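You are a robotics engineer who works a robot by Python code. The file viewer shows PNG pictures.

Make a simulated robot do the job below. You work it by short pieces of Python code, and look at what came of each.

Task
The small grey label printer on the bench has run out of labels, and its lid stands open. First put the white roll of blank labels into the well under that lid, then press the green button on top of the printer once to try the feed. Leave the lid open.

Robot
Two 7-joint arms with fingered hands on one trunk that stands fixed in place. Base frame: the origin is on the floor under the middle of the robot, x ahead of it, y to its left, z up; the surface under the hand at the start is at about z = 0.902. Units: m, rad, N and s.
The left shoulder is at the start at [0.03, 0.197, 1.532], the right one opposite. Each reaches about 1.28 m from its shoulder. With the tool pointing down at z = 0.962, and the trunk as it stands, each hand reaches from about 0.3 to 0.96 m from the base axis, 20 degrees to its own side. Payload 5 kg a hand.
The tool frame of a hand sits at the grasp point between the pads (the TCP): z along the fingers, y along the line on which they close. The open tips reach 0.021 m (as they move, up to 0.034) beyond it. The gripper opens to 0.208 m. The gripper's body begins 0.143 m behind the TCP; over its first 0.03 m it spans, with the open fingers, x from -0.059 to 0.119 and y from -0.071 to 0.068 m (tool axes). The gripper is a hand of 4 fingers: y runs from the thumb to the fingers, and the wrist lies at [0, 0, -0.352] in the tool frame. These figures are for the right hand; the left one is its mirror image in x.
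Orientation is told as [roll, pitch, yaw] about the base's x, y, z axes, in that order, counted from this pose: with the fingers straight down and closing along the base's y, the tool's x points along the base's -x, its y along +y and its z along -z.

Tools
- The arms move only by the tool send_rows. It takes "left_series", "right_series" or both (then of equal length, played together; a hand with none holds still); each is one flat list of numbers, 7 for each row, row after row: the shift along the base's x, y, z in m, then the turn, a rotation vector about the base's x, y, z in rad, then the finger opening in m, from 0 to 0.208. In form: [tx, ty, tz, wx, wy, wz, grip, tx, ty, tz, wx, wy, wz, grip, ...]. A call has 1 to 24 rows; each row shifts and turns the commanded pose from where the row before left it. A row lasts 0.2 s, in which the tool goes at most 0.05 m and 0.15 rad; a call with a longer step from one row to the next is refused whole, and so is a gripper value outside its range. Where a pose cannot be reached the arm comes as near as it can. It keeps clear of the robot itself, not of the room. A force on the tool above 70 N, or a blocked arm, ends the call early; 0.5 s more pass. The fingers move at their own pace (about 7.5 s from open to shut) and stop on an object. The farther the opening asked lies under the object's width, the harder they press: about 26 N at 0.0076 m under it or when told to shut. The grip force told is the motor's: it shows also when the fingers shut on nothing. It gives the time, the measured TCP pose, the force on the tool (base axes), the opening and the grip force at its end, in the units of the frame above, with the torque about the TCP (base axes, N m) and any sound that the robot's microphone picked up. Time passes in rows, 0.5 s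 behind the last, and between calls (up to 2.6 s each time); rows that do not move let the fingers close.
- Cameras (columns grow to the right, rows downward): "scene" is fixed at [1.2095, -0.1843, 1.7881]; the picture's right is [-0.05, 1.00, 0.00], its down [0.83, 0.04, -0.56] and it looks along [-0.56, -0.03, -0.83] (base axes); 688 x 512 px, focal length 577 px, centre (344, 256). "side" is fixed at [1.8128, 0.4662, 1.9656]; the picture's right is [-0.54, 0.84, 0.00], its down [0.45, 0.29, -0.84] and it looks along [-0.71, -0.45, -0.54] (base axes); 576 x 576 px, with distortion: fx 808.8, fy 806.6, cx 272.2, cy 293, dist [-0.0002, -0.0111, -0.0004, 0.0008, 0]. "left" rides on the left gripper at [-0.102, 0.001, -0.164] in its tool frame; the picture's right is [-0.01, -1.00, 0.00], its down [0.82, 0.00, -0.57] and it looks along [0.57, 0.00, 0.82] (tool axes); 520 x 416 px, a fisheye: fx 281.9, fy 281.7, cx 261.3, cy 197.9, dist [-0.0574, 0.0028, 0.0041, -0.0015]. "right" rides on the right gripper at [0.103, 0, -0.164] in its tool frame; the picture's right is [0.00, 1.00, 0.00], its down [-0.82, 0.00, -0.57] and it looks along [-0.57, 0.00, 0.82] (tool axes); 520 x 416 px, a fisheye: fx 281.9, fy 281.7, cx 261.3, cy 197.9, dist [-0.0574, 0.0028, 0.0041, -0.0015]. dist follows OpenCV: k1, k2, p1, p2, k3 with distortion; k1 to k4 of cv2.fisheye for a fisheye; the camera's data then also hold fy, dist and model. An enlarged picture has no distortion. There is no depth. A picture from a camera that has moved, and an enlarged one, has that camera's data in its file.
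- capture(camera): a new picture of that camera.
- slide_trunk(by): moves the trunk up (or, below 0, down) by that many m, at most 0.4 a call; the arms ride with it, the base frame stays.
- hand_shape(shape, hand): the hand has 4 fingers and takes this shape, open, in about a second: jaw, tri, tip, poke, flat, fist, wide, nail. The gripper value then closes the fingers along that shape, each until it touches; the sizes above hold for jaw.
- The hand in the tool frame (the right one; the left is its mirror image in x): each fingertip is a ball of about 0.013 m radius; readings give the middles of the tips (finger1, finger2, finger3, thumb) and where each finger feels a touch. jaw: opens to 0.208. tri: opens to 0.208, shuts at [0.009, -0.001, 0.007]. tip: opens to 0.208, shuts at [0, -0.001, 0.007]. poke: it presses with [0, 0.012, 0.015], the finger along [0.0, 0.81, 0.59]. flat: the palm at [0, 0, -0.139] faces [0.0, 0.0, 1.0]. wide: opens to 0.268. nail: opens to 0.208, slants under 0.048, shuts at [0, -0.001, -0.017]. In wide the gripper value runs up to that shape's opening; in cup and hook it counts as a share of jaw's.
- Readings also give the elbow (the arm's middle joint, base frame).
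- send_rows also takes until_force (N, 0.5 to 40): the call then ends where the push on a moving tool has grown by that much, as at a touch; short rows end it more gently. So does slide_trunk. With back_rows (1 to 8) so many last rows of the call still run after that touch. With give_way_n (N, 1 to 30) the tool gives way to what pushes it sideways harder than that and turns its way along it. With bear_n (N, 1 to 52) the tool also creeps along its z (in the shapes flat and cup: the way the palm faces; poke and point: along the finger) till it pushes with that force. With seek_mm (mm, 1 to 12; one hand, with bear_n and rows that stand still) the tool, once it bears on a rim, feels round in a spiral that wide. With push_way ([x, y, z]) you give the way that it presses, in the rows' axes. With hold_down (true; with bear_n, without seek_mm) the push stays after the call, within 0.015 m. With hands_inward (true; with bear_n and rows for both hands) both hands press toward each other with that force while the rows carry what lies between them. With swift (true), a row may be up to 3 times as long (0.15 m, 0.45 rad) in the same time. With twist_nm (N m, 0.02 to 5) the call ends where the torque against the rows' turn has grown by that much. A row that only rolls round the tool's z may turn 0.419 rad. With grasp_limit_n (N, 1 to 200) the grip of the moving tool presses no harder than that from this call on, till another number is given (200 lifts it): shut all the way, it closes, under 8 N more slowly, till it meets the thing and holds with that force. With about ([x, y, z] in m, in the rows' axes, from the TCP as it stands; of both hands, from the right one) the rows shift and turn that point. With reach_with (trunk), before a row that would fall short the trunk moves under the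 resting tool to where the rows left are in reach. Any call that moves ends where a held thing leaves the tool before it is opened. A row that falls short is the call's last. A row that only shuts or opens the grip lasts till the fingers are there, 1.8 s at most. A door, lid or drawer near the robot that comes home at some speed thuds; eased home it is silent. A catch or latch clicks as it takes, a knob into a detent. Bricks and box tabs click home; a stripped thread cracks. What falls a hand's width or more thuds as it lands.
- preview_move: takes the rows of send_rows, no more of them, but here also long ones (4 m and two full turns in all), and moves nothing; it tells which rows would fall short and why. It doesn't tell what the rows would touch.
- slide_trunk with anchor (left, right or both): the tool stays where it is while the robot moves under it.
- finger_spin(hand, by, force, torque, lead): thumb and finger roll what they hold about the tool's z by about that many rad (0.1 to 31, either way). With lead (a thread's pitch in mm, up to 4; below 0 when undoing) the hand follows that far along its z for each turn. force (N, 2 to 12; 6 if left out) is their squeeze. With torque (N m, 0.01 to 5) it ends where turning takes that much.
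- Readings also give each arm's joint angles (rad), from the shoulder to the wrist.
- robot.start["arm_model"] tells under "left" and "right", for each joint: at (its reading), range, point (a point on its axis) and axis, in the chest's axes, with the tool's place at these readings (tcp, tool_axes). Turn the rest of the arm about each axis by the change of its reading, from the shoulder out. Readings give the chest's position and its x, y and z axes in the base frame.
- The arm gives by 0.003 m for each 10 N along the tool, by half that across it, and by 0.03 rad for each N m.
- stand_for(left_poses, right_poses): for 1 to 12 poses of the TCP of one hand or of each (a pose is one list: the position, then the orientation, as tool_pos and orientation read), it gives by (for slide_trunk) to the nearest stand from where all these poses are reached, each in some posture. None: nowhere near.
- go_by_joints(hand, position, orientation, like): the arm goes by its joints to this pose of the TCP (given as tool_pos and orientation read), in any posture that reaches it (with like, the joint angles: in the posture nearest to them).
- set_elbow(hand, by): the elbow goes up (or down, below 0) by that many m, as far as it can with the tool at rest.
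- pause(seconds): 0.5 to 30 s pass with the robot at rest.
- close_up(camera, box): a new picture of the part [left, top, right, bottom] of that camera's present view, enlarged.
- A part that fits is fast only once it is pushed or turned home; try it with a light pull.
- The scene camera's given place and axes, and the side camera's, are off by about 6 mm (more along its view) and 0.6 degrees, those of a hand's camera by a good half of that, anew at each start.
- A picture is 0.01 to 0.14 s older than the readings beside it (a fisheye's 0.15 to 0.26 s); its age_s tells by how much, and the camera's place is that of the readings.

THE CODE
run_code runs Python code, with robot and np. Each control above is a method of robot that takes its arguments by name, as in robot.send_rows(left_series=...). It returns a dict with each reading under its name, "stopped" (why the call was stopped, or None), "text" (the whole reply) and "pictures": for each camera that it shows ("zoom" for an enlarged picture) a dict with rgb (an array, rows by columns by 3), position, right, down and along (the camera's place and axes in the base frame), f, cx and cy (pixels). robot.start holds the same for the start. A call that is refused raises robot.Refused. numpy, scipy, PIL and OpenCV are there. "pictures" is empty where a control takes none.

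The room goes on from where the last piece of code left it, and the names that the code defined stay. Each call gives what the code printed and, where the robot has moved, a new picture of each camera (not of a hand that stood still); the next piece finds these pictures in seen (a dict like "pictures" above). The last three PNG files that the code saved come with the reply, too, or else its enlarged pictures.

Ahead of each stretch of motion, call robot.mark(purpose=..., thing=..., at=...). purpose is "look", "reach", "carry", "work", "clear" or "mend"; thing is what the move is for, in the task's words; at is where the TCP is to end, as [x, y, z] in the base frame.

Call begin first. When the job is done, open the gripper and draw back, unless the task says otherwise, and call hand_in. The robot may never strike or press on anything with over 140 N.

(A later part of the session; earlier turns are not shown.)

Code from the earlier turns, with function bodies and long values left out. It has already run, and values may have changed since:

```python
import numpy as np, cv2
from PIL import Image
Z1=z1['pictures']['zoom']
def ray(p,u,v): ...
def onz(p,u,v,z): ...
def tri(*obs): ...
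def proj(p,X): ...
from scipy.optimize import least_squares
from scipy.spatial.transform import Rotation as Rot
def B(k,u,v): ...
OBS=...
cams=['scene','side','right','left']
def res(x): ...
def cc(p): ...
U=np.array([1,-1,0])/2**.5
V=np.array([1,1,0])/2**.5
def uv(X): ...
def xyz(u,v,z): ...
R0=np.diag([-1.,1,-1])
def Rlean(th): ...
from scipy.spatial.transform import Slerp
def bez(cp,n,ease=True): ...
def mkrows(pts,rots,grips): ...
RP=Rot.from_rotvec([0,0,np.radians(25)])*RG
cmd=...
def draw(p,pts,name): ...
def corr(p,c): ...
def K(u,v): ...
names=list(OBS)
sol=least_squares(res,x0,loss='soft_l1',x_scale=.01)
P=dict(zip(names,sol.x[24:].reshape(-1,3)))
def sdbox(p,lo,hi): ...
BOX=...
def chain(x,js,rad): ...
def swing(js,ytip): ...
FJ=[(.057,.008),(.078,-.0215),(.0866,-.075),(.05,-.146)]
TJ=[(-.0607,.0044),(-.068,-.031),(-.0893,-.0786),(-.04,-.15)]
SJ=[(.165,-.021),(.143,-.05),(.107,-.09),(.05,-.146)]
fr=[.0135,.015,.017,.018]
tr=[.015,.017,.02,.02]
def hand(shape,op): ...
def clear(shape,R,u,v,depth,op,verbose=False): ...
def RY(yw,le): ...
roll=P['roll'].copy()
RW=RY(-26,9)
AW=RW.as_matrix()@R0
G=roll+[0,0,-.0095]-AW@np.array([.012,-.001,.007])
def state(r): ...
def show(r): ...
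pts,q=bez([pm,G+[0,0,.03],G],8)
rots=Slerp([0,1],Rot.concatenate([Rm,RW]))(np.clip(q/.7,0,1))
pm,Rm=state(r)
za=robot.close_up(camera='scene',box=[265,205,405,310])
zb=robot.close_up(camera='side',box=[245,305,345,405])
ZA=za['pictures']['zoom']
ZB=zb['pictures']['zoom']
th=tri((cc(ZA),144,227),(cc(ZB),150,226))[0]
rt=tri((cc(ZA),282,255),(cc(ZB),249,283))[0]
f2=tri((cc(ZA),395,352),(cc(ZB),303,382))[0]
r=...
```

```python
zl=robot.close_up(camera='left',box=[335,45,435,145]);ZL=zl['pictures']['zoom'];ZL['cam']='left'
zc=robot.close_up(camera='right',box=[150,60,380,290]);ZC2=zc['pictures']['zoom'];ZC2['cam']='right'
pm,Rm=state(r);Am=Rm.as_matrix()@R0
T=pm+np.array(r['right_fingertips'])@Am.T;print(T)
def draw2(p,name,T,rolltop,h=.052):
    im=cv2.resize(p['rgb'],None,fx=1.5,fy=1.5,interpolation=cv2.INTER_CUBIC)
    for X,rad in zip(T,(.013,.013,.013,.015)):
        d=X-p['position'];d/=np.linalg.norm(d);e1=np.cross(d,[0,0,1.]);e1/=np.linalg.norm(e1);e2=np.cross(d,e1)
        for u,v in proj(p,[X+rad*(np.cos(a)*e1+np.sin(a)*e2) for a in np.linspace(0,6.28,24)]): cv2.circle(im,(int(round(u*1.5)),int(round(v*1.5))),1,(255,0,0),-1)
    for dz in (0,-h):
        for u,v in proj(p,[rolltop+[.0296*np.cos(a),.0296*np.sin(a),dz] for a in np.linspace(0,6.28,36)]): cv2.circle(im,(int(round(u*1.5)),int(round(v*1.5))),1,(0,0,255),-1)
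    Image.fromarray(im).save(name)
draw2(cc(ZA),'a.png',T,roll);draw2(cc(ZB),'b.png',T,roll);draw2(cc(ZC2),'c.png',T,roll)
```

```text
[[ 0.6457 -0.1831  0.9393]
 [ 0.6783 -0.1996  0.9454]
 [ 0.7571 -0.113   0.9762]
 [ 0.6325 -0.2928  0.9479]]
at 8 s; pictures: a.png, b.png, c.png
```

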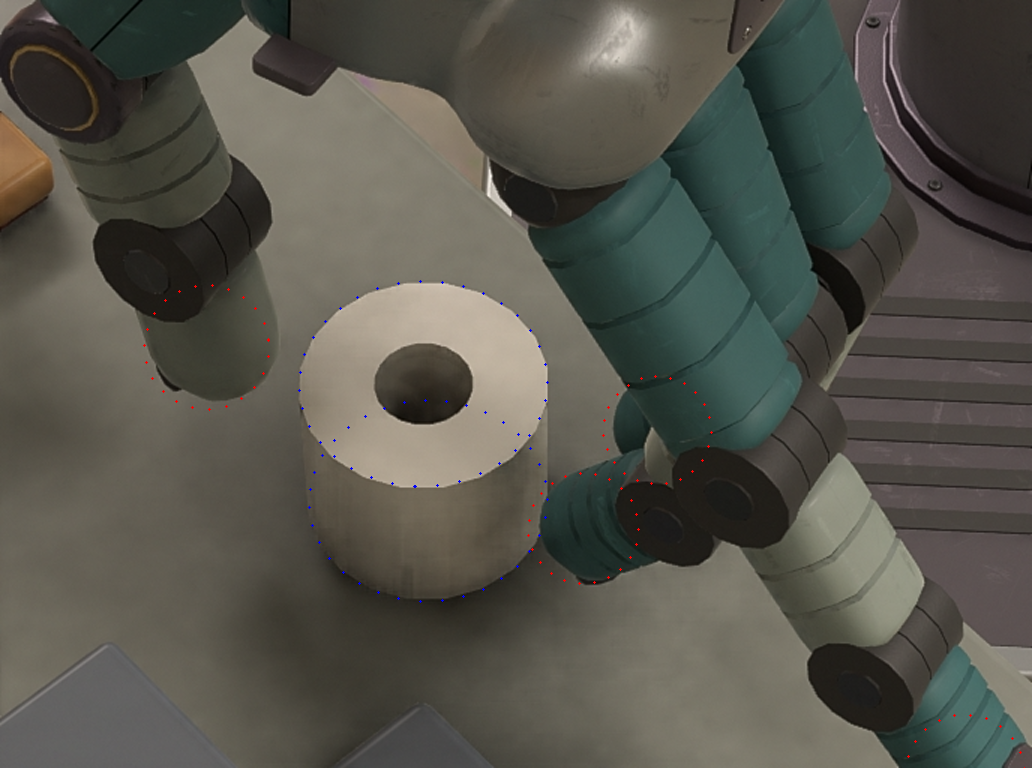

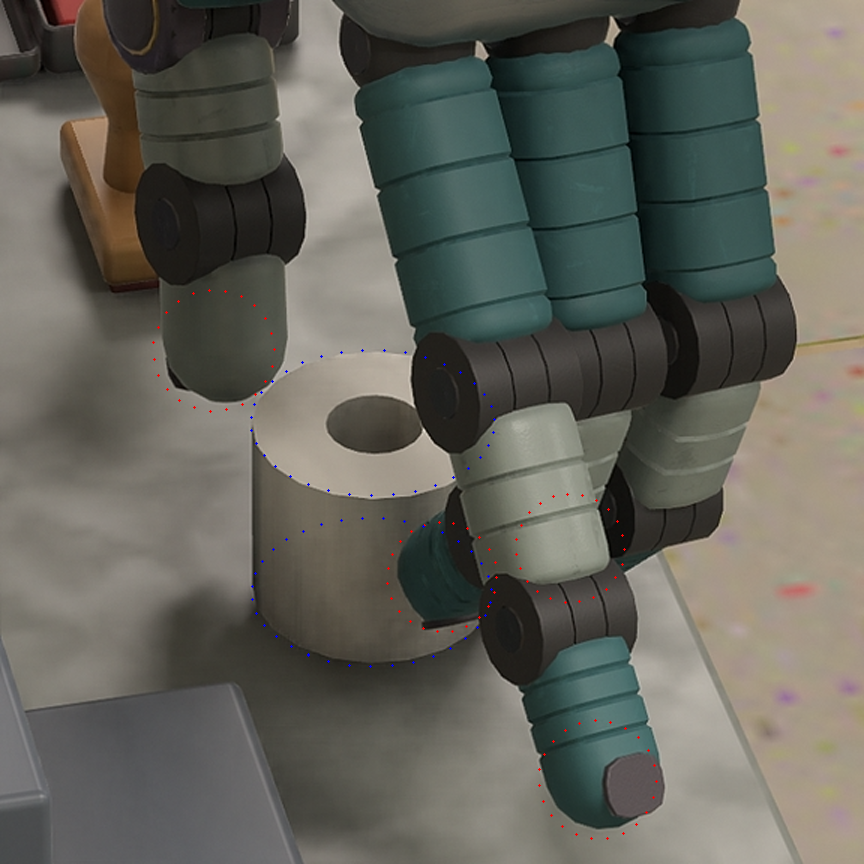

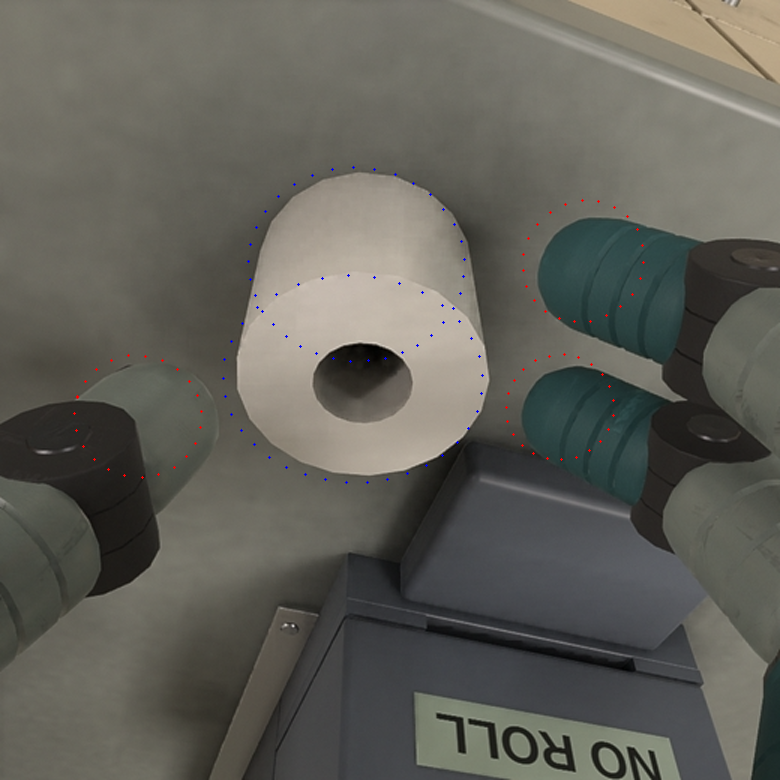

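```python
def h(p,u,v): return (p,u/1.5-.17,v/1.5-.17)
KN=[(T[0],h(ZC2,594,273)),(T[1],h(ZC2,571,414)),(T[3],h(ZC2,160,421)),(T[3],h(ZA,216,338)),(T[1],h(ZA,593,527)),(T[3],h(ZB,225,341)),(T[1],h(ZB,452,571)),(T[2],h(ZB,602,770))]
OBS['roll']+= [h(ZC2,362.5,382),h(ZA,423,383),h(ZB,374,424)]
def res2(x):
    Cc=x[:24].reshape(4,6);rr=list(res(x))
    for X,(p,u,v) in KN: rr+=list((proj(corr(p,Cc[cams.index(p['cam'])]),X)[0]-[u,v])/2.)
    return np.array(rr)
sol=least_squares(res2,sol.x,loss='soft_l1',x_scale=.01)
C=sol.x[:24].reshape(4,6);P=dict(zip(names,sol.x[24:].reshape(-1,3)))
print(C)
for n in names: print(n,P[n],uv(P[n]))
print(np.round(res2(sol.x)[-16:]*2,1))
dz=float(np.clip(P['roll'][2]-.0065-T[3][2],-.006,0));print(dz)
robot.mark(purpose='reach',thing='white roll of blank labels',at=(pm+[0,0,dz]).tolist())
r=robot.send_rows(right_series=[0,0,dz,0,0,0,.073, 0,0,0,0,0,0,0.0],grasp_limit_n=10);show(r)
```

```text
[[ 0.     -0.0032  0.0007 -0.0009  0.0065 -0.0005]
 [-0.0007 -0.0012 -0.0006  0.0032 -0.0018  0.0108]
 [-0.0013  0.0008 -0.001  -0.0071  0.0032 -0.0015]
 [ 0.002   0.0047  0.0032 -0.0044  0.0008  0.0059]]
roll [ 0.6435 -0.2418  0.95  ] [0.626 0.284 0.95 ]
btn [ 0.8281 -0.2768  1.0076] [0.7812 0.3898 1.0076]
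c1 [ 0.7483 -0.3019  1.001 ] [0.7426 0.3156 1.001 ]
c2 [ 0.8244 -0.378   1.0024] [0.8503 0.3157 1.0024]
c3 [ 0.928  -0.2735  1.0023] [0.8496 0.4628 1.0023]
c4 [ 0.8536 -0.1973  1.    ] [0.7431 0.464  1.    ]
s1 [ 0.8966 -0.226   0.9041] [0.7938 0.4742 0.9041]
s2 [ 1.0065 -0.337   0.9054] [0.95   0.4734 0.9054]
s3 [ 0.6863 -0.4627  0.9051] [0.8125 0.1581 0.9051]
t1 [ 0.71   -0.2398  0.9128] [0.6717 0.3325 0.9128]
t2 [ 0.7879 -0.1633  0.9155] [0.6727 0.4417 0.9155]
wa [ 0.9176 -0.468   0.9636] [0.9798 0.3179 0.9636]
wb [ 1.0199 -0.3657  0.9629] [0.9798 0.4626 0.9629]
wfb [ 0.932  -0.2725  0.9607] [0.8518 0.4663 0.9607]
wfa [ 0.8268 -0.3789  0.9616] [0.8526 0.3167 0.9616]
cabtop [ 1.1101 -0.3157  1.5312] [1.0082 0.5617 1.5312]
uvtop [ 0.6426 -0.4382  1.182 ] [0.7643 0.1445 1.182 ]
stamp [ 0.544  -0.3756  0.9646] [0.6502 0.119  0.9646]
[ 0.9 -1.7 -0.1 -0.  -4.1  0.7  0.1  2.7  0.1 -2.6 -2.2  2.1 -1.1 -1.   2.7  1. ]
-0.0044829154893365475
stopped None
t: 10.4
right_tool_pos: [0.6555, -0.2428, 0.9481]
right_orientation: [-0.004, -0.16, -0.458]
right_ft_force: [-0.1, -0.1, 0.5]
right_wrist_torque: [0.01, -0.03, -0.01]
right_grip_width: 0.0489
right_grasp_force: 10.4
right_shape: tri
right_fingertips: [[0.037, 0.0336, 0.0081], [0.0, 0.0377, 0.0075], [-0.0383, 0.1432, -0.0034], [0.0003, -0.04, 0.0053]]
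right_touch: [[0.0289, 0.0247, 0.0093], [0.0017, 0.0285, 0.0083], -, [0.0034, -0.0281, 0.0049]]
right_joint angles: [-0.168, 1.094, -0.412, 1.873, -0.819, 0.077, -0.326]
right_elbow: [0.4691, -0.2063, 1.7254]
right joints allow a turn about the tool's z of: [5.411, -3.142]
trunk travel left (down, up): [-0.384, 0.106]
chest position: [0.0065, -0.0006, 1.5305]
at 10 s; pictures: scene, right, side
```

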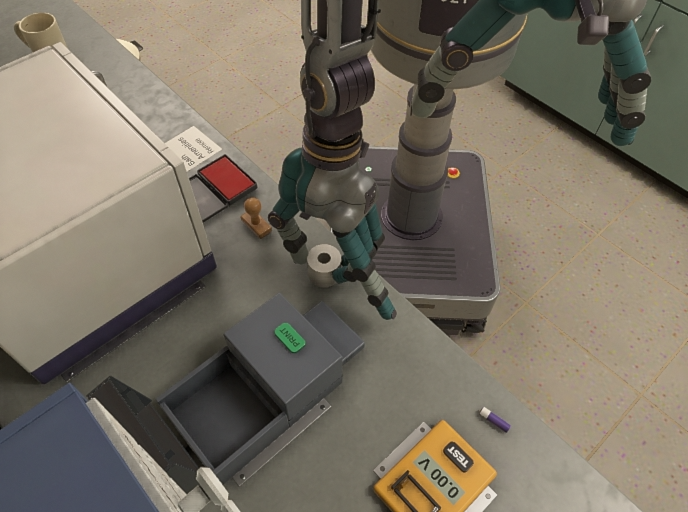

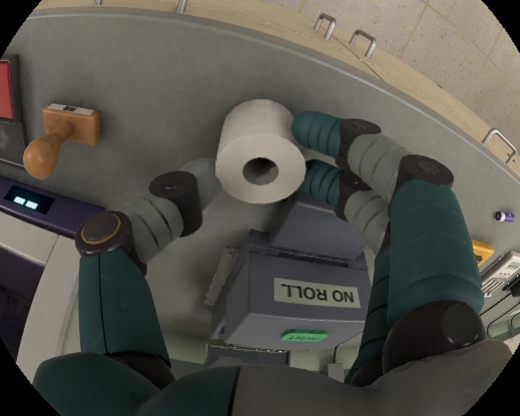

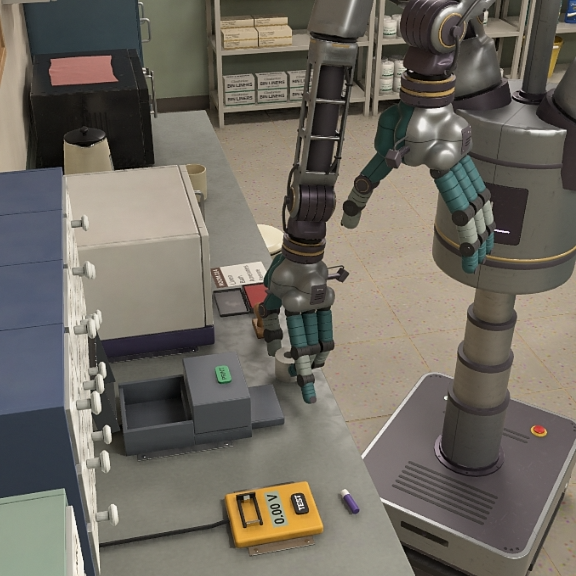

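```python
pm,Rm=state(r);Am=Rm.as_matrix()@R0;zgrasp=pm[2]
BOX={'head':([.742,.3155,.9],[.851,.464,1.003]),'btn':([.765,.365,.9],[.795,.415,1.009]),'wl':([.85,.3165,.9],[.98,.324,.9625]),'wr':([.85,.4565,.9],[.98,.464,.9625]),'rear':([.972,.3165,.9],[.98,.464,.9625]),'front':([.85,.3165,.9],[.861,.464,.9625]),'lid1':([.986,.316,.97],[1.03,.466,1.02]),'lid2':([.994,.316,1.02],[1.04,.466,1.06]),'lid3':([1.0,.316,1.06],[1.04,.466,1.11])}
def hand2(op): return np.array(chain(0,swing(FJ,.0377+op/2),fr)+chain(0,swing(TJ,-.040-op/2),tr)+chain(.037,swing(FJ,(.0377+op/2) if op>0 else .0336),fr)+chain(-.037,swing(SJ,.143),fr))
def clear2(p,A,op,verbose=False):
    H=hand2(op);X=p+H[:,:3]@A.T;Q=np.stack([X@U,X@V,X[:,2]],1)
    c=uv(p+A@[.0116,.0005,.007]);c[2]=p[2]-(zgrasp-.902)
    Rr=np.array([c+[.03*np.cos(a),.03*np.sin(a),dz] for a in np.linspace(0,6.28,16) for dz in(0,.025,.05)])
    d={k:(sdbox(Q,*b)-H[:,3]).min() for k,b in BOX.items()}
    d['roll']=min(sdbox(Rr,*b).min() for b in BOX.values())
    return {k:round(float(a),4) for k,a in d.items()} if verbose else min(d.values())
zp=zgrasp+.010
best=max((clear2(xyz(u,v,zp),Am,.01),u,v) for u in np.arange(.92,.955,.001) for v in np.arange(.38,.402,.001));print(best)
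PL=xyz(best[1],best[2],zp);print(PL,clear2(PL,Am,.01,True),clear2(PL,Am,0,True))
end=PL+[0,0,.062]
pts,q=bez([pm,pm+[-.005,0,.16],pm+[.08,-.04,.19],end+[0,0,.13],end],22)
cl=[round(clear2(p,Am,0),3) for p in pts];print(cl,pts[:,2].max())
rows=mkrows(pts,[Rm]*23,[0.]*23)
pv=robot.preview_move(right_series=rows+[0,0,-.07,0,0,0,0])['text'];print(pv)
if min(cl)>.012 and 'every row' in pv:
    robot.mark(purpose='carry',thing='white roll of blank labels',at=PL.tolist())
    r=robot.send_rows(right_series=rows);show(r)
```

```text
(np.float64(0.00032276161624665047), np.float64(0.9410000000000001), np.float64(0.387))
[ 0.939  -0.3917  0.9581] {'head': 0.0065, 'btn': 0.0658, 'wl': 0.0004, 'wr': 0.0003, 'rear': 0.0006, 'front': 0.0079, 'lid1': 0.0113, 'lid2': 0.0191, 'lid3': 0.0312, 'roll': 0.0109} {'head': 0.0079, 'btn': 0.0655, 'wl': 0.0042, 'wr': 0.003, 'rear': 0.0021, 'front': 0.01, 'lid1': 0.0118, 'lid2': 0.0193, 'lid3': 0.0318, 'roll': 0.0109}
[np.float64(0.09), np.float64(0.091), np.float64(0.09), np.float64(0.089), np.float64(0.086), np.float64(0.08), np.float64(0.071), np.float64(0.059), np.float64(0.051), np.float64(0.051), np.float64(0.059), np.float64(0.06), np.float64(0.062), np.float64(0.062), np.float64(0.06), np.float64(0.059), np.float64(0.05), np.float64(0.042), np.float64(0.04), np.float64(0.032), np.float64(0.023), np.float64(0.017), np.float64(0.016)] 1.1172972073464158
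every row is in reach
right fingertips at the last pose, as now bent (base frame): [[0.921, -0.347, 0.937], [0.957, -0.358, 0.943], [1.034, -0.279, 0.959], [0.922, -0.428, 0.946]]
stopped None
t: 15.7
right_tool_pos: [0.9392, -0.3916, 1.0195]
right_orientation: [-0.004, -0.16, -0.458]
right_ft_force: [-0.5, 0.3, -0.9]
right_wrist_torque: [0.04, -0.01, 0.02]
right_grip_width: 0.0489
right_grasp_force: 10.2
right_shape: tri
right_fingertips: [[0.037, 0.0336, 0.0081], [0.0, 0.0377, 0.0075], [-0.0374, 0.1392, 0.0005], [0.0003, -0.04, 0.0053]]
right_touch: [[0.0289, 0.0248, 0.0089], [0.0017, 0.0279, 0.0079], -, [0.004, -0.0279, 0.005]]
right_joint angles: [0.267, 1.295, 0.066, 0.791, -0.574, 0.873, -1.061]
right_elbow: [0.4838, -0.3422, 1.5762]
right joints allow a turn about the tool's z of: [4.538, -2.094]
trunk travel left (down, up): [-0.384, 0.106]
chest position: [0.0088, -0.0017, 1.5299]
at 16 s; pictures: scene, right, side
```

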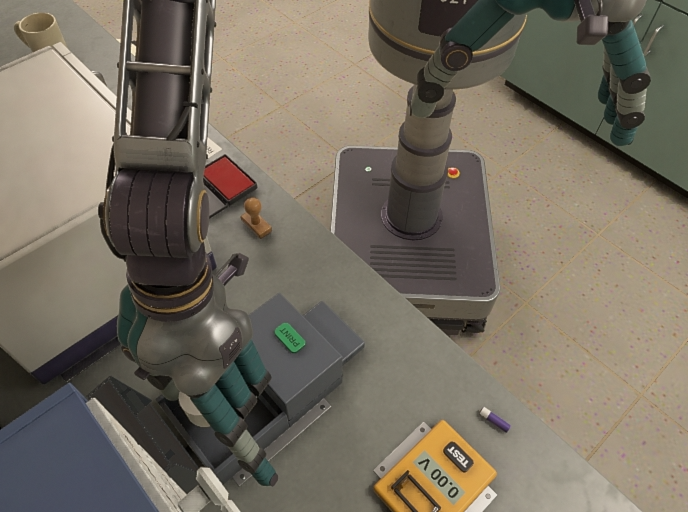

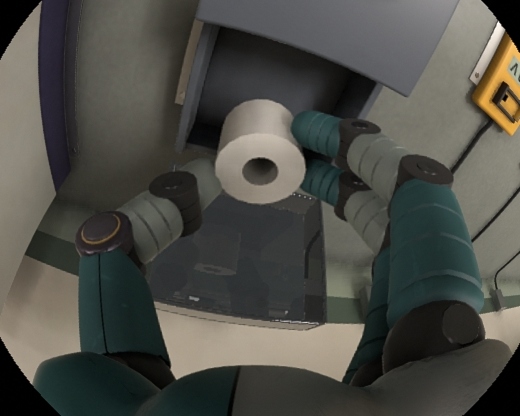

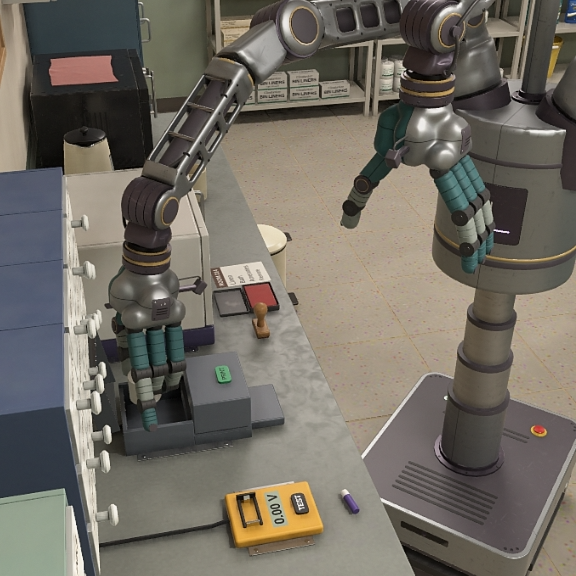

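```python
zc=robot.close_up(camera='right',box=[160,0,420,260]);ZC3=zc['pictures']['zoom'];ZC3['cam']='right'
za=robot.close_up(camera='scene',box=[120,340,320,500]);ZA3=za['pictures']['zoom'];ZA3['cam']='scene'
zb=robot.close_up(camera='side',box=[85,320,225,460]);ZB3=zb['pictures']['zoom'];ZB3['cam']='side'
pm,Rm=state(r);Am=Rm.as_matrix()@R0
T3=pm+np.array(r['right_fingertips'])@Am.T
def rect(u0,v0,u1,v1,z): 
    t=np.linspace(0,1,14)
    return [xyz(u0+(u1-u0)*a,v,z) for a in t for v in(v0,v1)]+[xyz(u,v0+(v1-v0)*a,z) for a in t for u in(u0,u1)]
def draw3(p,name):
    im=cv2.resize(np.clip(p['rgb']*1.5,0,255).astype(np.uint8),None,fx=1.5,fy=1.5,interpolation=cv2.INTER_CUBIC)
    for X,rad in zip(T3,(.012,.012,.012,.014)):
        d=X-p['position'];d/=np.linalg.norm(d);e1=np.cross(d,[0,0,1.]);e1/=np.linalg.norm(e1);e2=np.cross(d,e1)
        for u,v in proj(p,[X+rad*(np.cos(a)*e1+np.sin(a)*e2) for a in np.linspace(0,6.28,24)]): cv2.circle(im,(int(round(u*1.5)),int(round(v*1.5))),1,(255,0,0),-1)
    for pts_,col in ((rect(.861,.324,.972,.4565,.9625),(255,255,0)),(rect(.85,.3165,.98,.464,.9625),(0,255,255)),(rect(.7425,.3155,.851,.464,1.003),(255,0,255))):
        for u,v in proj(p,pts_): cv2.circle(im,(int(round(u*1.5)),int(round(v*1.5))),1,col,-1)
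    Image.fromarray(im).save(name)
draw3(cc(ZA3),'a.png');draw3(cc(ZB3),'b.png');draw3(cc(ZC3),'c.png')
```

```text
at 16 s; pictures: a.png, b.png, c.png
```

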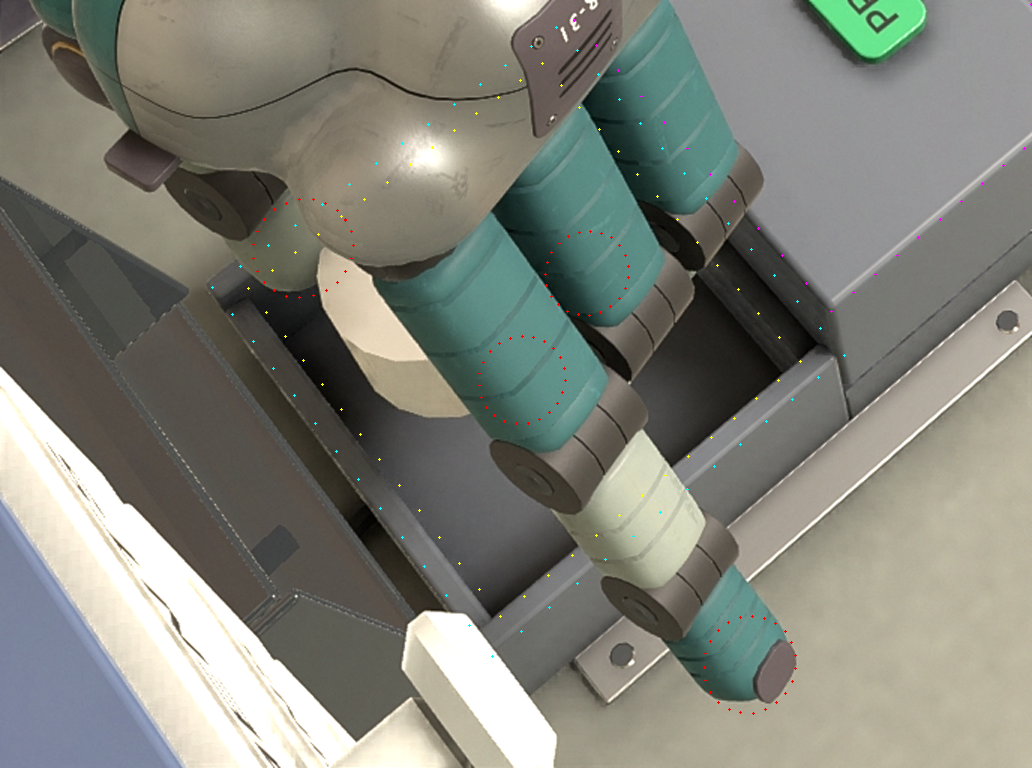

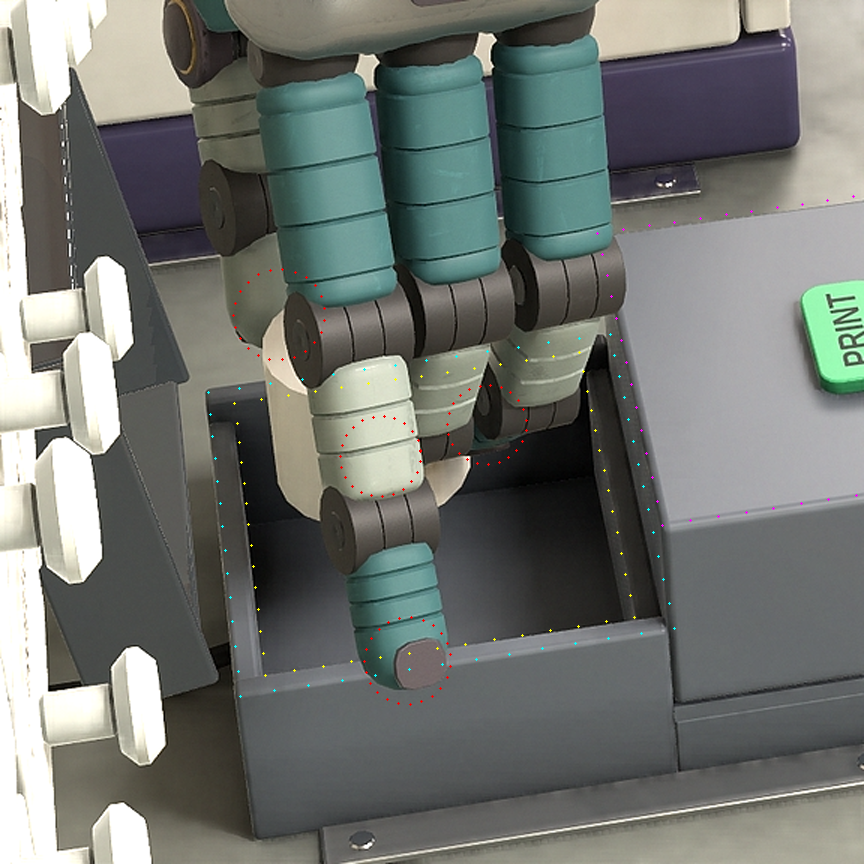

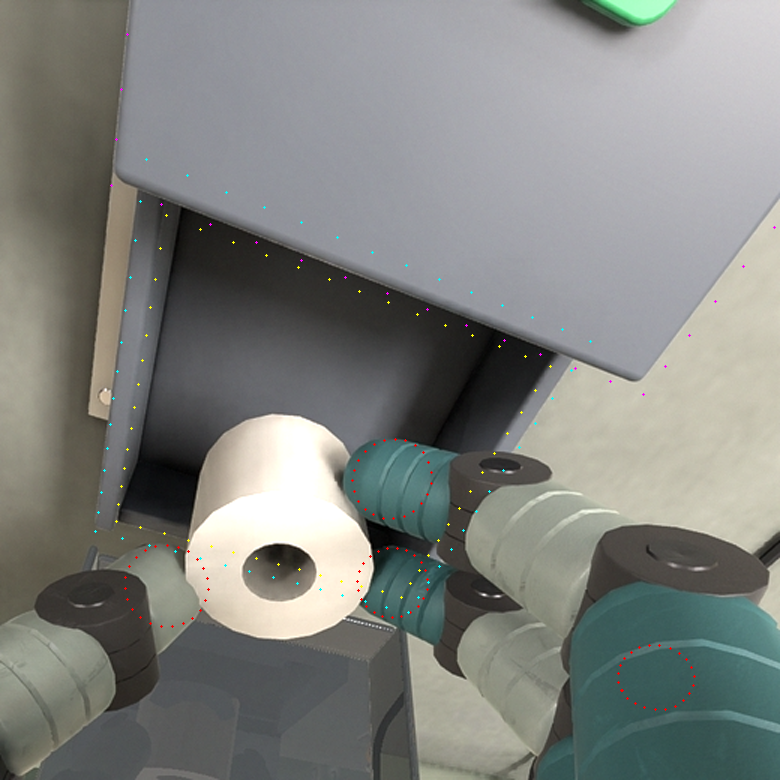

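```python
PL=xyz(.9375,.388,zgrasp+.010)
tgt=PL-[0,0,.005]
pts,q=bez([pm,np.array([tgt[0],tgt[1],pm[2]-.015]),tgt+[0,0,.02],tgt],14,ease=False)
robot.mark(purpose='carry',thing='white roll of blank labels',at=PL.tolist())
r=robot.send_rows(right_series=mkrows(pts,[Rm]*15,[0.]*15),until_force=2.5);show(r)
pm,Rm=state(r);print(uv(pm),pm[2]-zgrasp)
zc=robot.close_up(camera='right',box=[150,30,410,290]);zb=robot.close_up(camera='side',box=[85,330,225,470]);za=robot.close_up(camera='scene',box=[120,340,320,512])
```

```text
stopped stopped in row 14 (right hand): the force on the tool changed by as much as was asked; the commanded pose now lies on the row's line, as far along as the tool got
t: 19.3
right_tool_pos: [0.9362, -0.3878, 0.9555]
right_orientation: [-0.004, -0.159, -0.458]
right_ft_force: [0.0, 0.4, -1.0]
right_wrist_torque: [0.05, -0.03, 0.01]
right_grip_width: 0.0493
right_grasp_force: 9.5
right_shape: tri
right_fingertips: [[0.037, 0.0336, 0.0081], [0.0, 0.0377, 0.0075], [-0.0374, 0.1392, 0.0005], [0.0003, -0.04, 0.0053]]
right_touch: [[0.0292, 0.0254, 0.0095], [0.0022, 0.0278, 0.0082], -, [0.0039, -0.0284, 0.005]]
right_joint angles: [0.284, 1.407, 0.061, 0.698, -0.574, 0.845, -1.073]
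right_elbow: [0.49, -0.3327, 1.5205]
right joints allow a turn about the tool's z of: [4.363, -1.92]
trunk travel left (down, up): [-0.384, 0.106]
chest position: [0.0087, -0.0016, 1.5299]
stopped in row 14 (right hand): the force on the tool changed by as much as was asked; the commanded pose now lies on the row's line, as far along as the tool got
[0.9362 0.3878 0.9555] 0.007399999999999962
at 19 s; pictures: scene, right, side, 051_zoom.png, 052_zoom.png, 053_zoom.png
```

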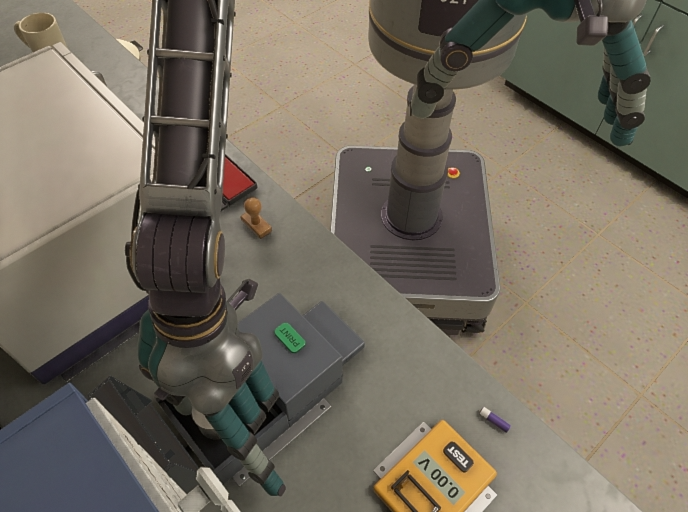

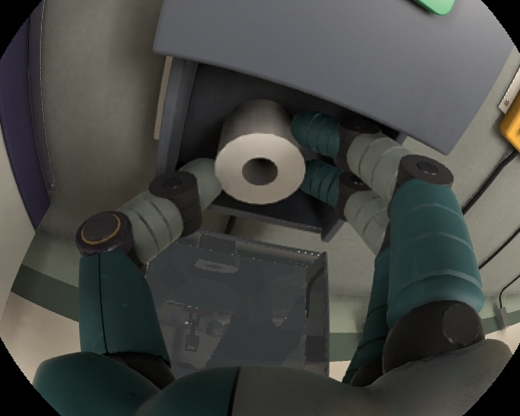

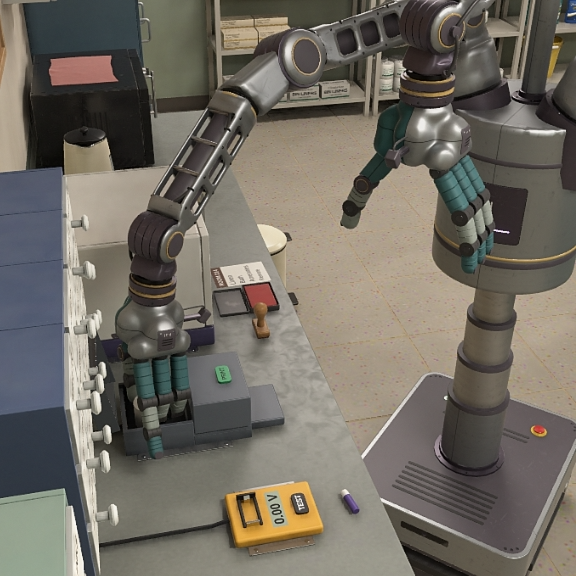

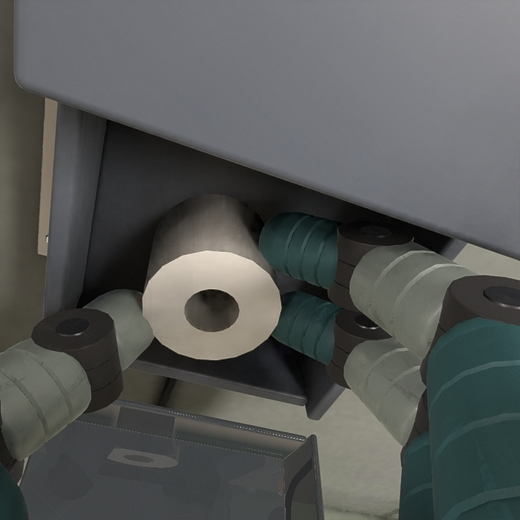

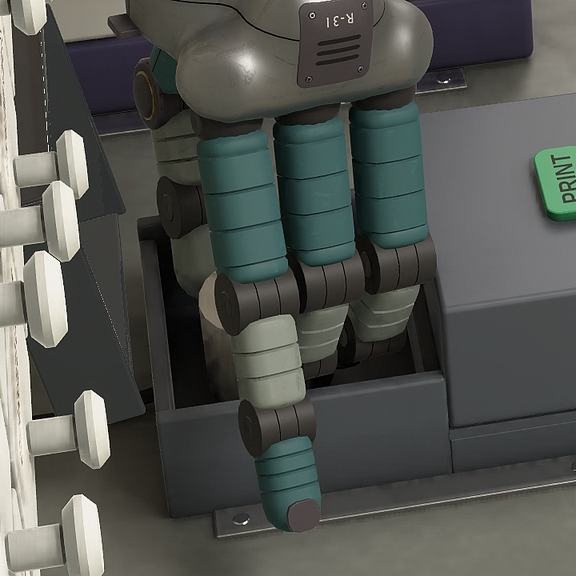

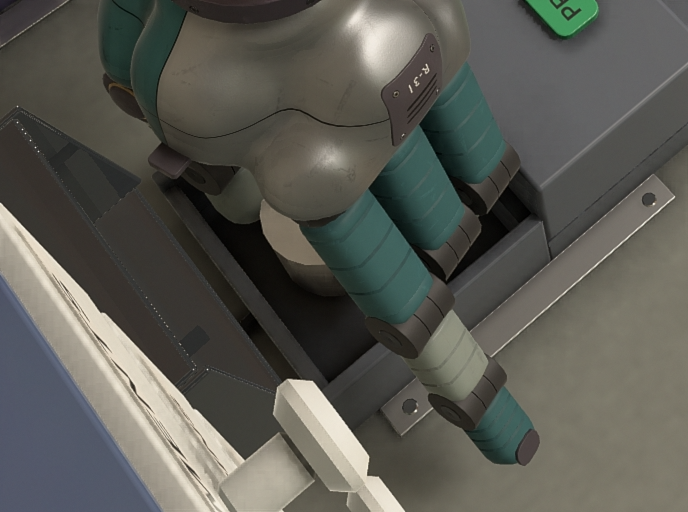

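```python
btn=np.array([.8275,-.276,1.008])
up=btn+[0,-.005,.085]
robot.mark(purpose='clear',thing='white roll of blank labels',at=up.tolist())
r=robot.send_rows(right_series=[0,0,0,0,0,0,.059]);show(r)
pm,Rm=state(r);Am=Rm.as_matrix()@R0
pts,q=bez([pm,pm+[0,0,.11],pm+[-.005,.005,.16],up+[.02,-.02,.02],up],16)
def clear3(p,A,op):
    H=hand2(op);X=p+H[:,:3]@A.T;Q=np.stack([X@U,X@V,X[:,2]],1)
    return min((sdbox(Q,*b)-H[:,3]).min() for b in BOX.values())
print([round(float(clear3(p,Am,.01)),3) for p in pts])
if r['stopped'] is None and r['right_grasp_force']<1 and 'right_touch' not in r['text']:
    r=robot.send_rows(right_series=mkrows(pts,[Rm]*17,[.059]*17));show(r)
zl=robot.close_up(camera='left',box=[340,0,480,110])
za=robot.close_up(camera='scene',box=[130,290,390,500])
```

```text
stopped None
t: 20.8
right_tool_pos: [0.9361, -0.3878, 0.9556]
right_orientation: [-0.004, -0.159, -0.458]
right_ft_force: [-0.8, 0.6, -0.1]
right_mean force: [-0.1, 0.2, -0.15]
right_wrist_torque: [0.01, 0.03, -0.01]
right_grip_width: 0.0599
right_grasp_force: 0.0
right_shape: tri
right_fingertips: [[0.0368, 0.0417, 0.0075], [0.0006, 0.0429, 0.0082], [-0.0365, 0.1542, -0.012], [-0.0002, -0.0452, 0.0058]]
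right_joint angles: [0.284, 1.407, 0.059, 0.698, -0.574, 0.845, -1.073]
right_elbow: [0.49, -0.3327, 1.5205]
right joints allow a turn about the tool's z of: [4.363, -1.92]
trunk travel left (down, up): [-0.384, 0.106]
chest position: [0.0086, -0.0016, 1.5299]
[-0.002, 0.003, 0.006, 0.01, 0.014, 0.021, 0.027, 0.038, 0.05, 0.062, 0.069, 0.068, 0.068, 0.067, 0.065, 0.063, 0.062]
stopped None
t: 24.4
right_tool_pos: [0.8275, -0.2823, 1.0947]
right_orientation: [-0.003, -0.165, -0.459]
right_ft_force: [-0.4, -0.1, -0.5]
right_wrist_torque: [0.0, -0.04, 0.01]
right_grip_width: 0.0599
right_grasp_force: 0.1
right_shape: tri
right_fingertips: [[0.0368, 0.0417, 0.0075], [0.0006, 0.0429, 0.0082], [-0.0367, 0.1636, -0.0206], [-0.0002, -0.0452, 0.0058]]
right_joint angles: [0.073, 0.962, -0.058, 1.447, -0.637, 0.628, -0.738]
right_elbow: [0.4467, -0.3111, 1.7485]
right joints allow a turn about the tool's z of: [4.887, -2.443]
trunk travel left (down, up): [-0.384, 0.106]
chest position: [0.0068, -0.0012, 1.5307]
at 24 s; pictures: scene, right, side, 057_zoom.png, 058_zoom.png
```

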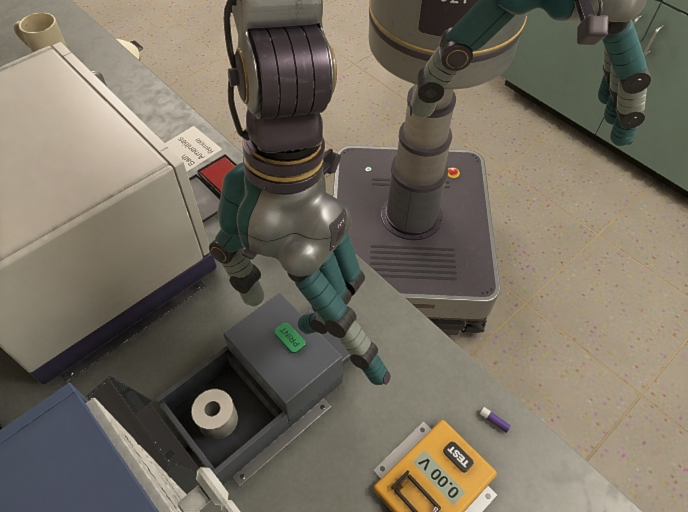

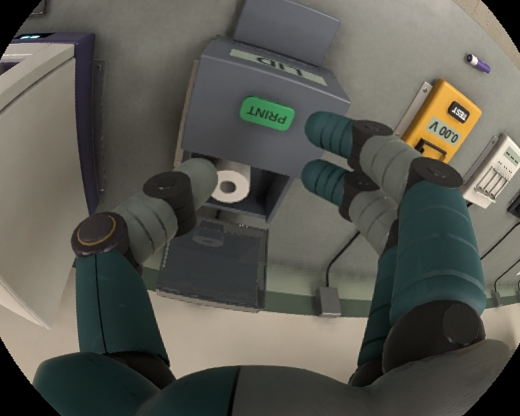

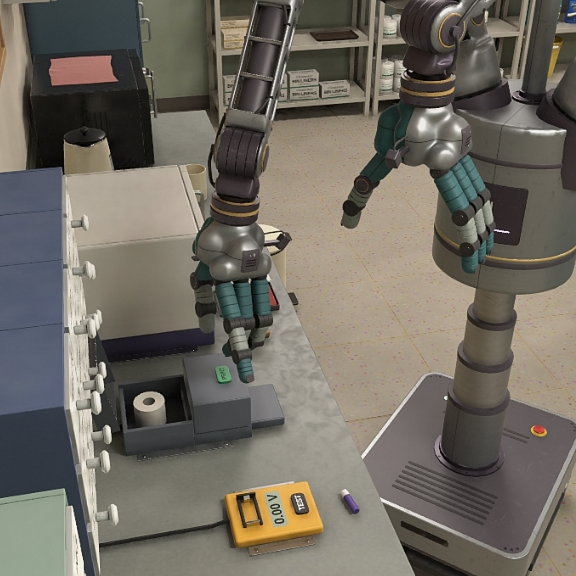

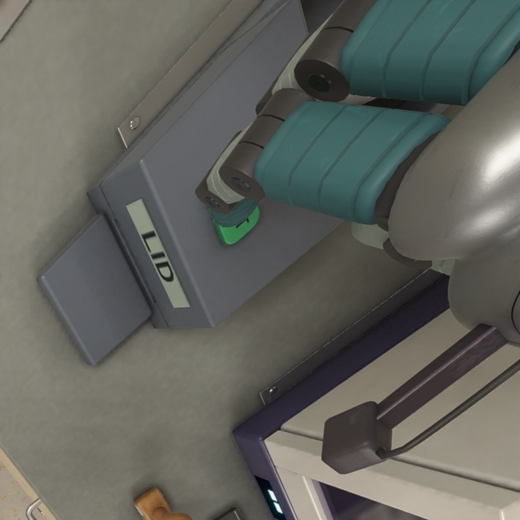

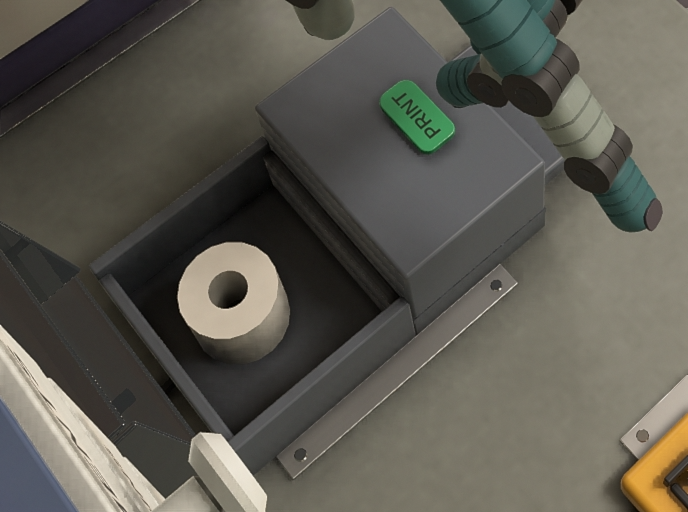

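```python
zc=robot.close_up(camera='right',box=[185,20,365,200]);ZC4=zc['pictures']['zoom'];ZC4['cam']='right'
robot.mark(purpose='reach',thing='green button',at=(btn+[0,-.01,.02]).tolist())
r=robot.hand_shape(shape='poke',hand='right');show(r)
zc=robot.capture(camera='right');RC=zc['pictures']['right'];RC['cam']='right'
za=robot.close_up(camera='scene',box=[190,220,390,390]);ZA4=za['pictures']['zoom'];ZA4['cam']='scene'
zb=robot.close_up(camera='side',box=[160,260,300,400]);ZB4=zb['pictures']['zoom'];ZB4['cam']='side'
print(proj(cc(ZC4),btn),proj(cc(ZA4),btn),proj(cc(ZB4),btn))
```

```text
stopped None
t: 26.0
right_tool_pos: [0.8274, -0.2825, 1.0945]
right_orientation: [-0.004, -0.161, -0.459]
right_ft_force: [-0.4, 0.7, 0.2]
right_wrist_torque: [0.05, 0.0, 0.01]
right_grip_width: 0.0
right_grasp_force: 0.0
right_shape: poke
right_fingertips: [[0.0374, 0.0153, -0.049], [-0.0001, 0.019, -0.0504], [-0.0373, 0.0151, -0.0477], [-0.0002, 0.0039, 0.0032]]
right_joint angles: [0.079, 0.962, -0.054, 1.443, -0.634, 0.632, -0.744]
right_elbow: [0.4447, -0.3114, 1.7453]
trunk travel left (down, up): [-0.384, 0.106]
chest position: [0.0067, -0.0013, 1.5307]
[[229.1594 331.6234]] [[345.7732 352.0055]] [[260.8672 465.2126]]
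at 26 s; pictures: scene, right, side, 060_zoom.png, 063_zoom.png, 064_zoom.png
```

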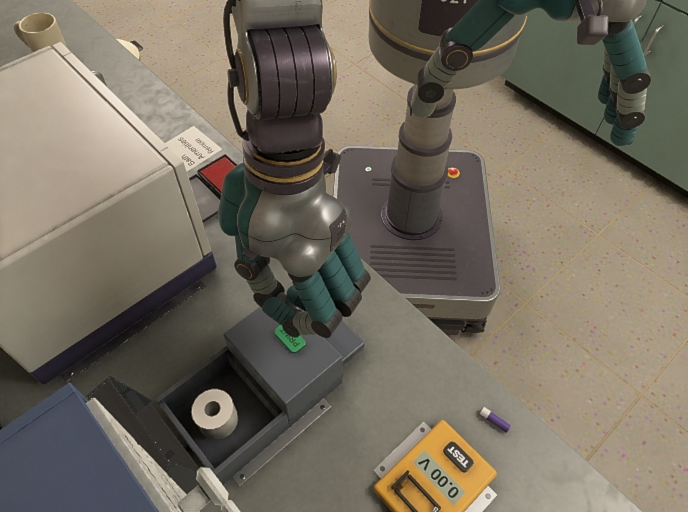

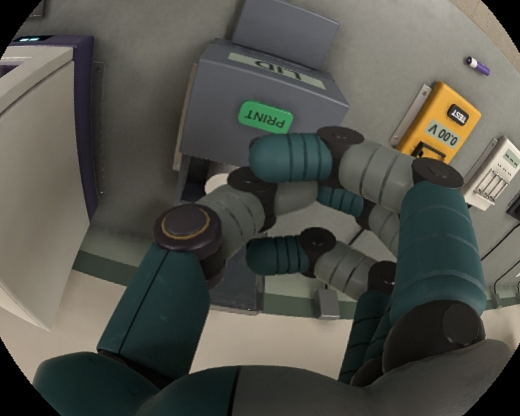

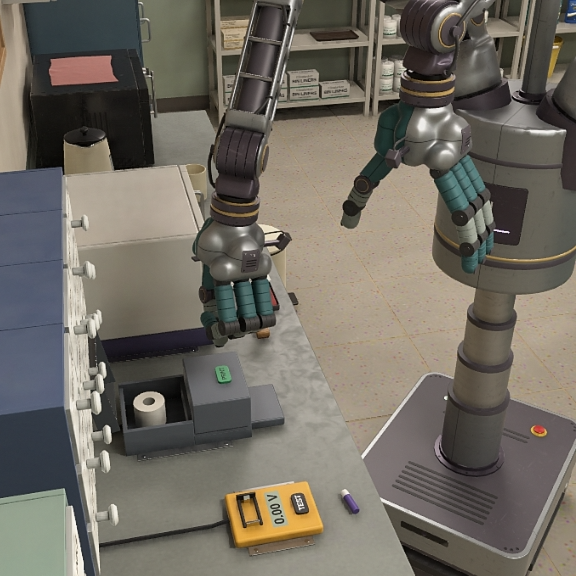

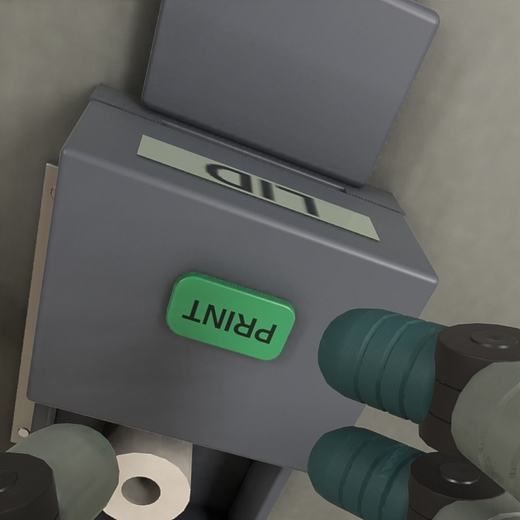

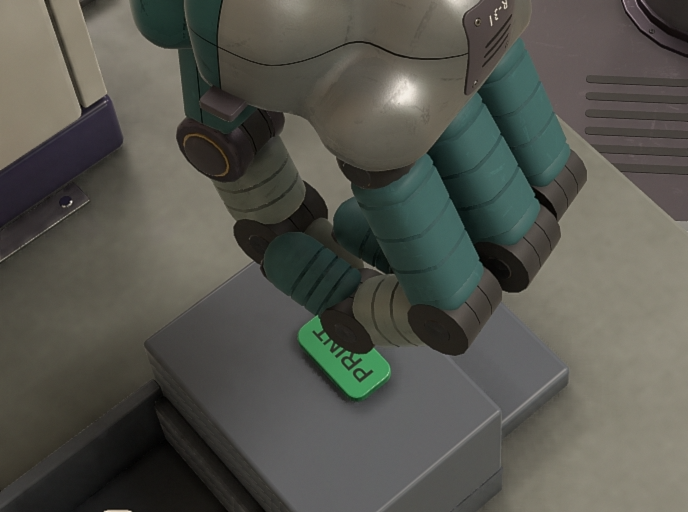

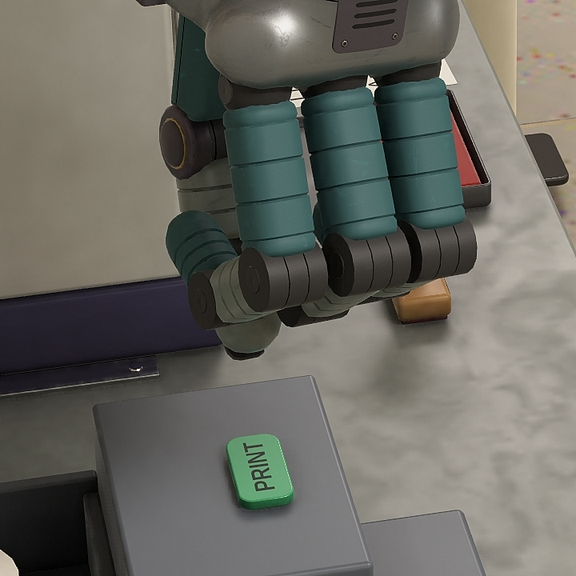

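```python
b2,e=tri((cc(ZC4),230,319),(cc(ZB4),260,467),(cc(Z1),399,214));print(b2,e,onz(cc(ZC4),230,319,1.008))
bt=np.array([.826,-.2755,1.008])
pm,Rm=state(r);Am=Rm.as_matrix()@R0
tip=Am@np.array([0,.0039,.0032])
over=bt-tip+[0,0,.018+.010];print(over)
robot.mark(purpose='reach',thing='green button',at=over.tolist())
pts,q=bez([pm,over+[0,0,.025],over],5)
r=robot.send_rows(right_series=mkrows(pts,[Rm]*6,[0.]*6));show(r)
pm,Rm=state(r)
if r['stopped'] is None and np.linalg.norm(pm-over)<.005:
    robot.mark(purpose='work',thing='green button',at=(over-[0,0,.015]).tolist())
    d=(over-pm)/3
    rows=[d[0],d[1],-.0025,0,0,0,0]*3+[0,0,-.0018,0,0,0,0]*10+[0,0,.012,0,0,0,0]+[0,0,.02,0,0,0,0]
    r=robot.send_rows(right_series=[float(a) for a in rows],until_force=7,back_rows=2);show(r)
zl=robot.close_up(camera='left',box=[340,0,480,110])
zc=robot.close_up(camera='right',box=[160,0,400,200])
zb=robot.close_up(camera='side',box=[160,310,300,450])
```

```text
[ 0.8255 -0.2765  1.0042] [0.0024, 0.0016, 0.0009] [ 0.8227 -0.2734  1.008 ]
[ 0.8238 -0.2788  1.0392]
stopped None
t: 27.5
right_tool_pos: [0.8229, -0.2776, 1.0385]
right_orientation: [-0.004, -0.161, -0.459]
right_ft_force: [0.1, 0.1, 0.7]
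right_wrist_torque: [0.02, -0.02, 0.0]
right_grip_width: 0.0
right_grasp_force: 0.1
right_shape: poke
right_fingertips: [[0.0373, 0.0191, -0.0529], [0.0002, 0.0176, -0.0532], [-0.0368, 0.017, -0.0529], [-0.0001, -0.0003, 0.0054]]
right_joint angles: [0.082, 1.042, -0.08, 1.426, -0.651, 0.565, -0.716]
right_elbow: [0.4632, -0.3031, 1.7107]
right joints allow a turn about the tool's z of: [4.887, -2.618]
trunk travel left (down, up): [-0.384, 0.106]
chest position: [0.007, -0.0014, 1.5307]
stopped None
t: 30.6
right_tool_pos: [0.8248, -0.2793, 1.0578]
right_orientation: [-0.004, -0.161, -0.459]
right_ft_force: [0.8, 0.1, -0.4]
right_wrist_torque: [0.01, 0.04, -0.01]
right_grip_width: 0.0
right_grasp_force: 0.0
right_shape: poke
right_fingertips: [[0.0373, 0.0191, -0.0529], [0.0002, 0.0176, -0.0532], [-0.0368, 0.017, -0.0529], [-0.0001, -0.0003, 0.0054]]
right_joint angles: [0.079, 1.012, -0.072, 1.436, -0.644, 0.586, -0.726]
right_elbow: [0.4578, -0.3057, 1.7214]
right joints allow a turn about the tool's z of: [4.887, -2.443]
a touch in row 8; it went on from row 14
trunk travel left (down, up): [-0.384, 0.106]
chest position: [0.0072, -0.0014, 1.5307]
heard: click
at 31 s; pictures: scene, right, side, 068_zoom.png, 069_zoom.png, 070_zoom.png
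```

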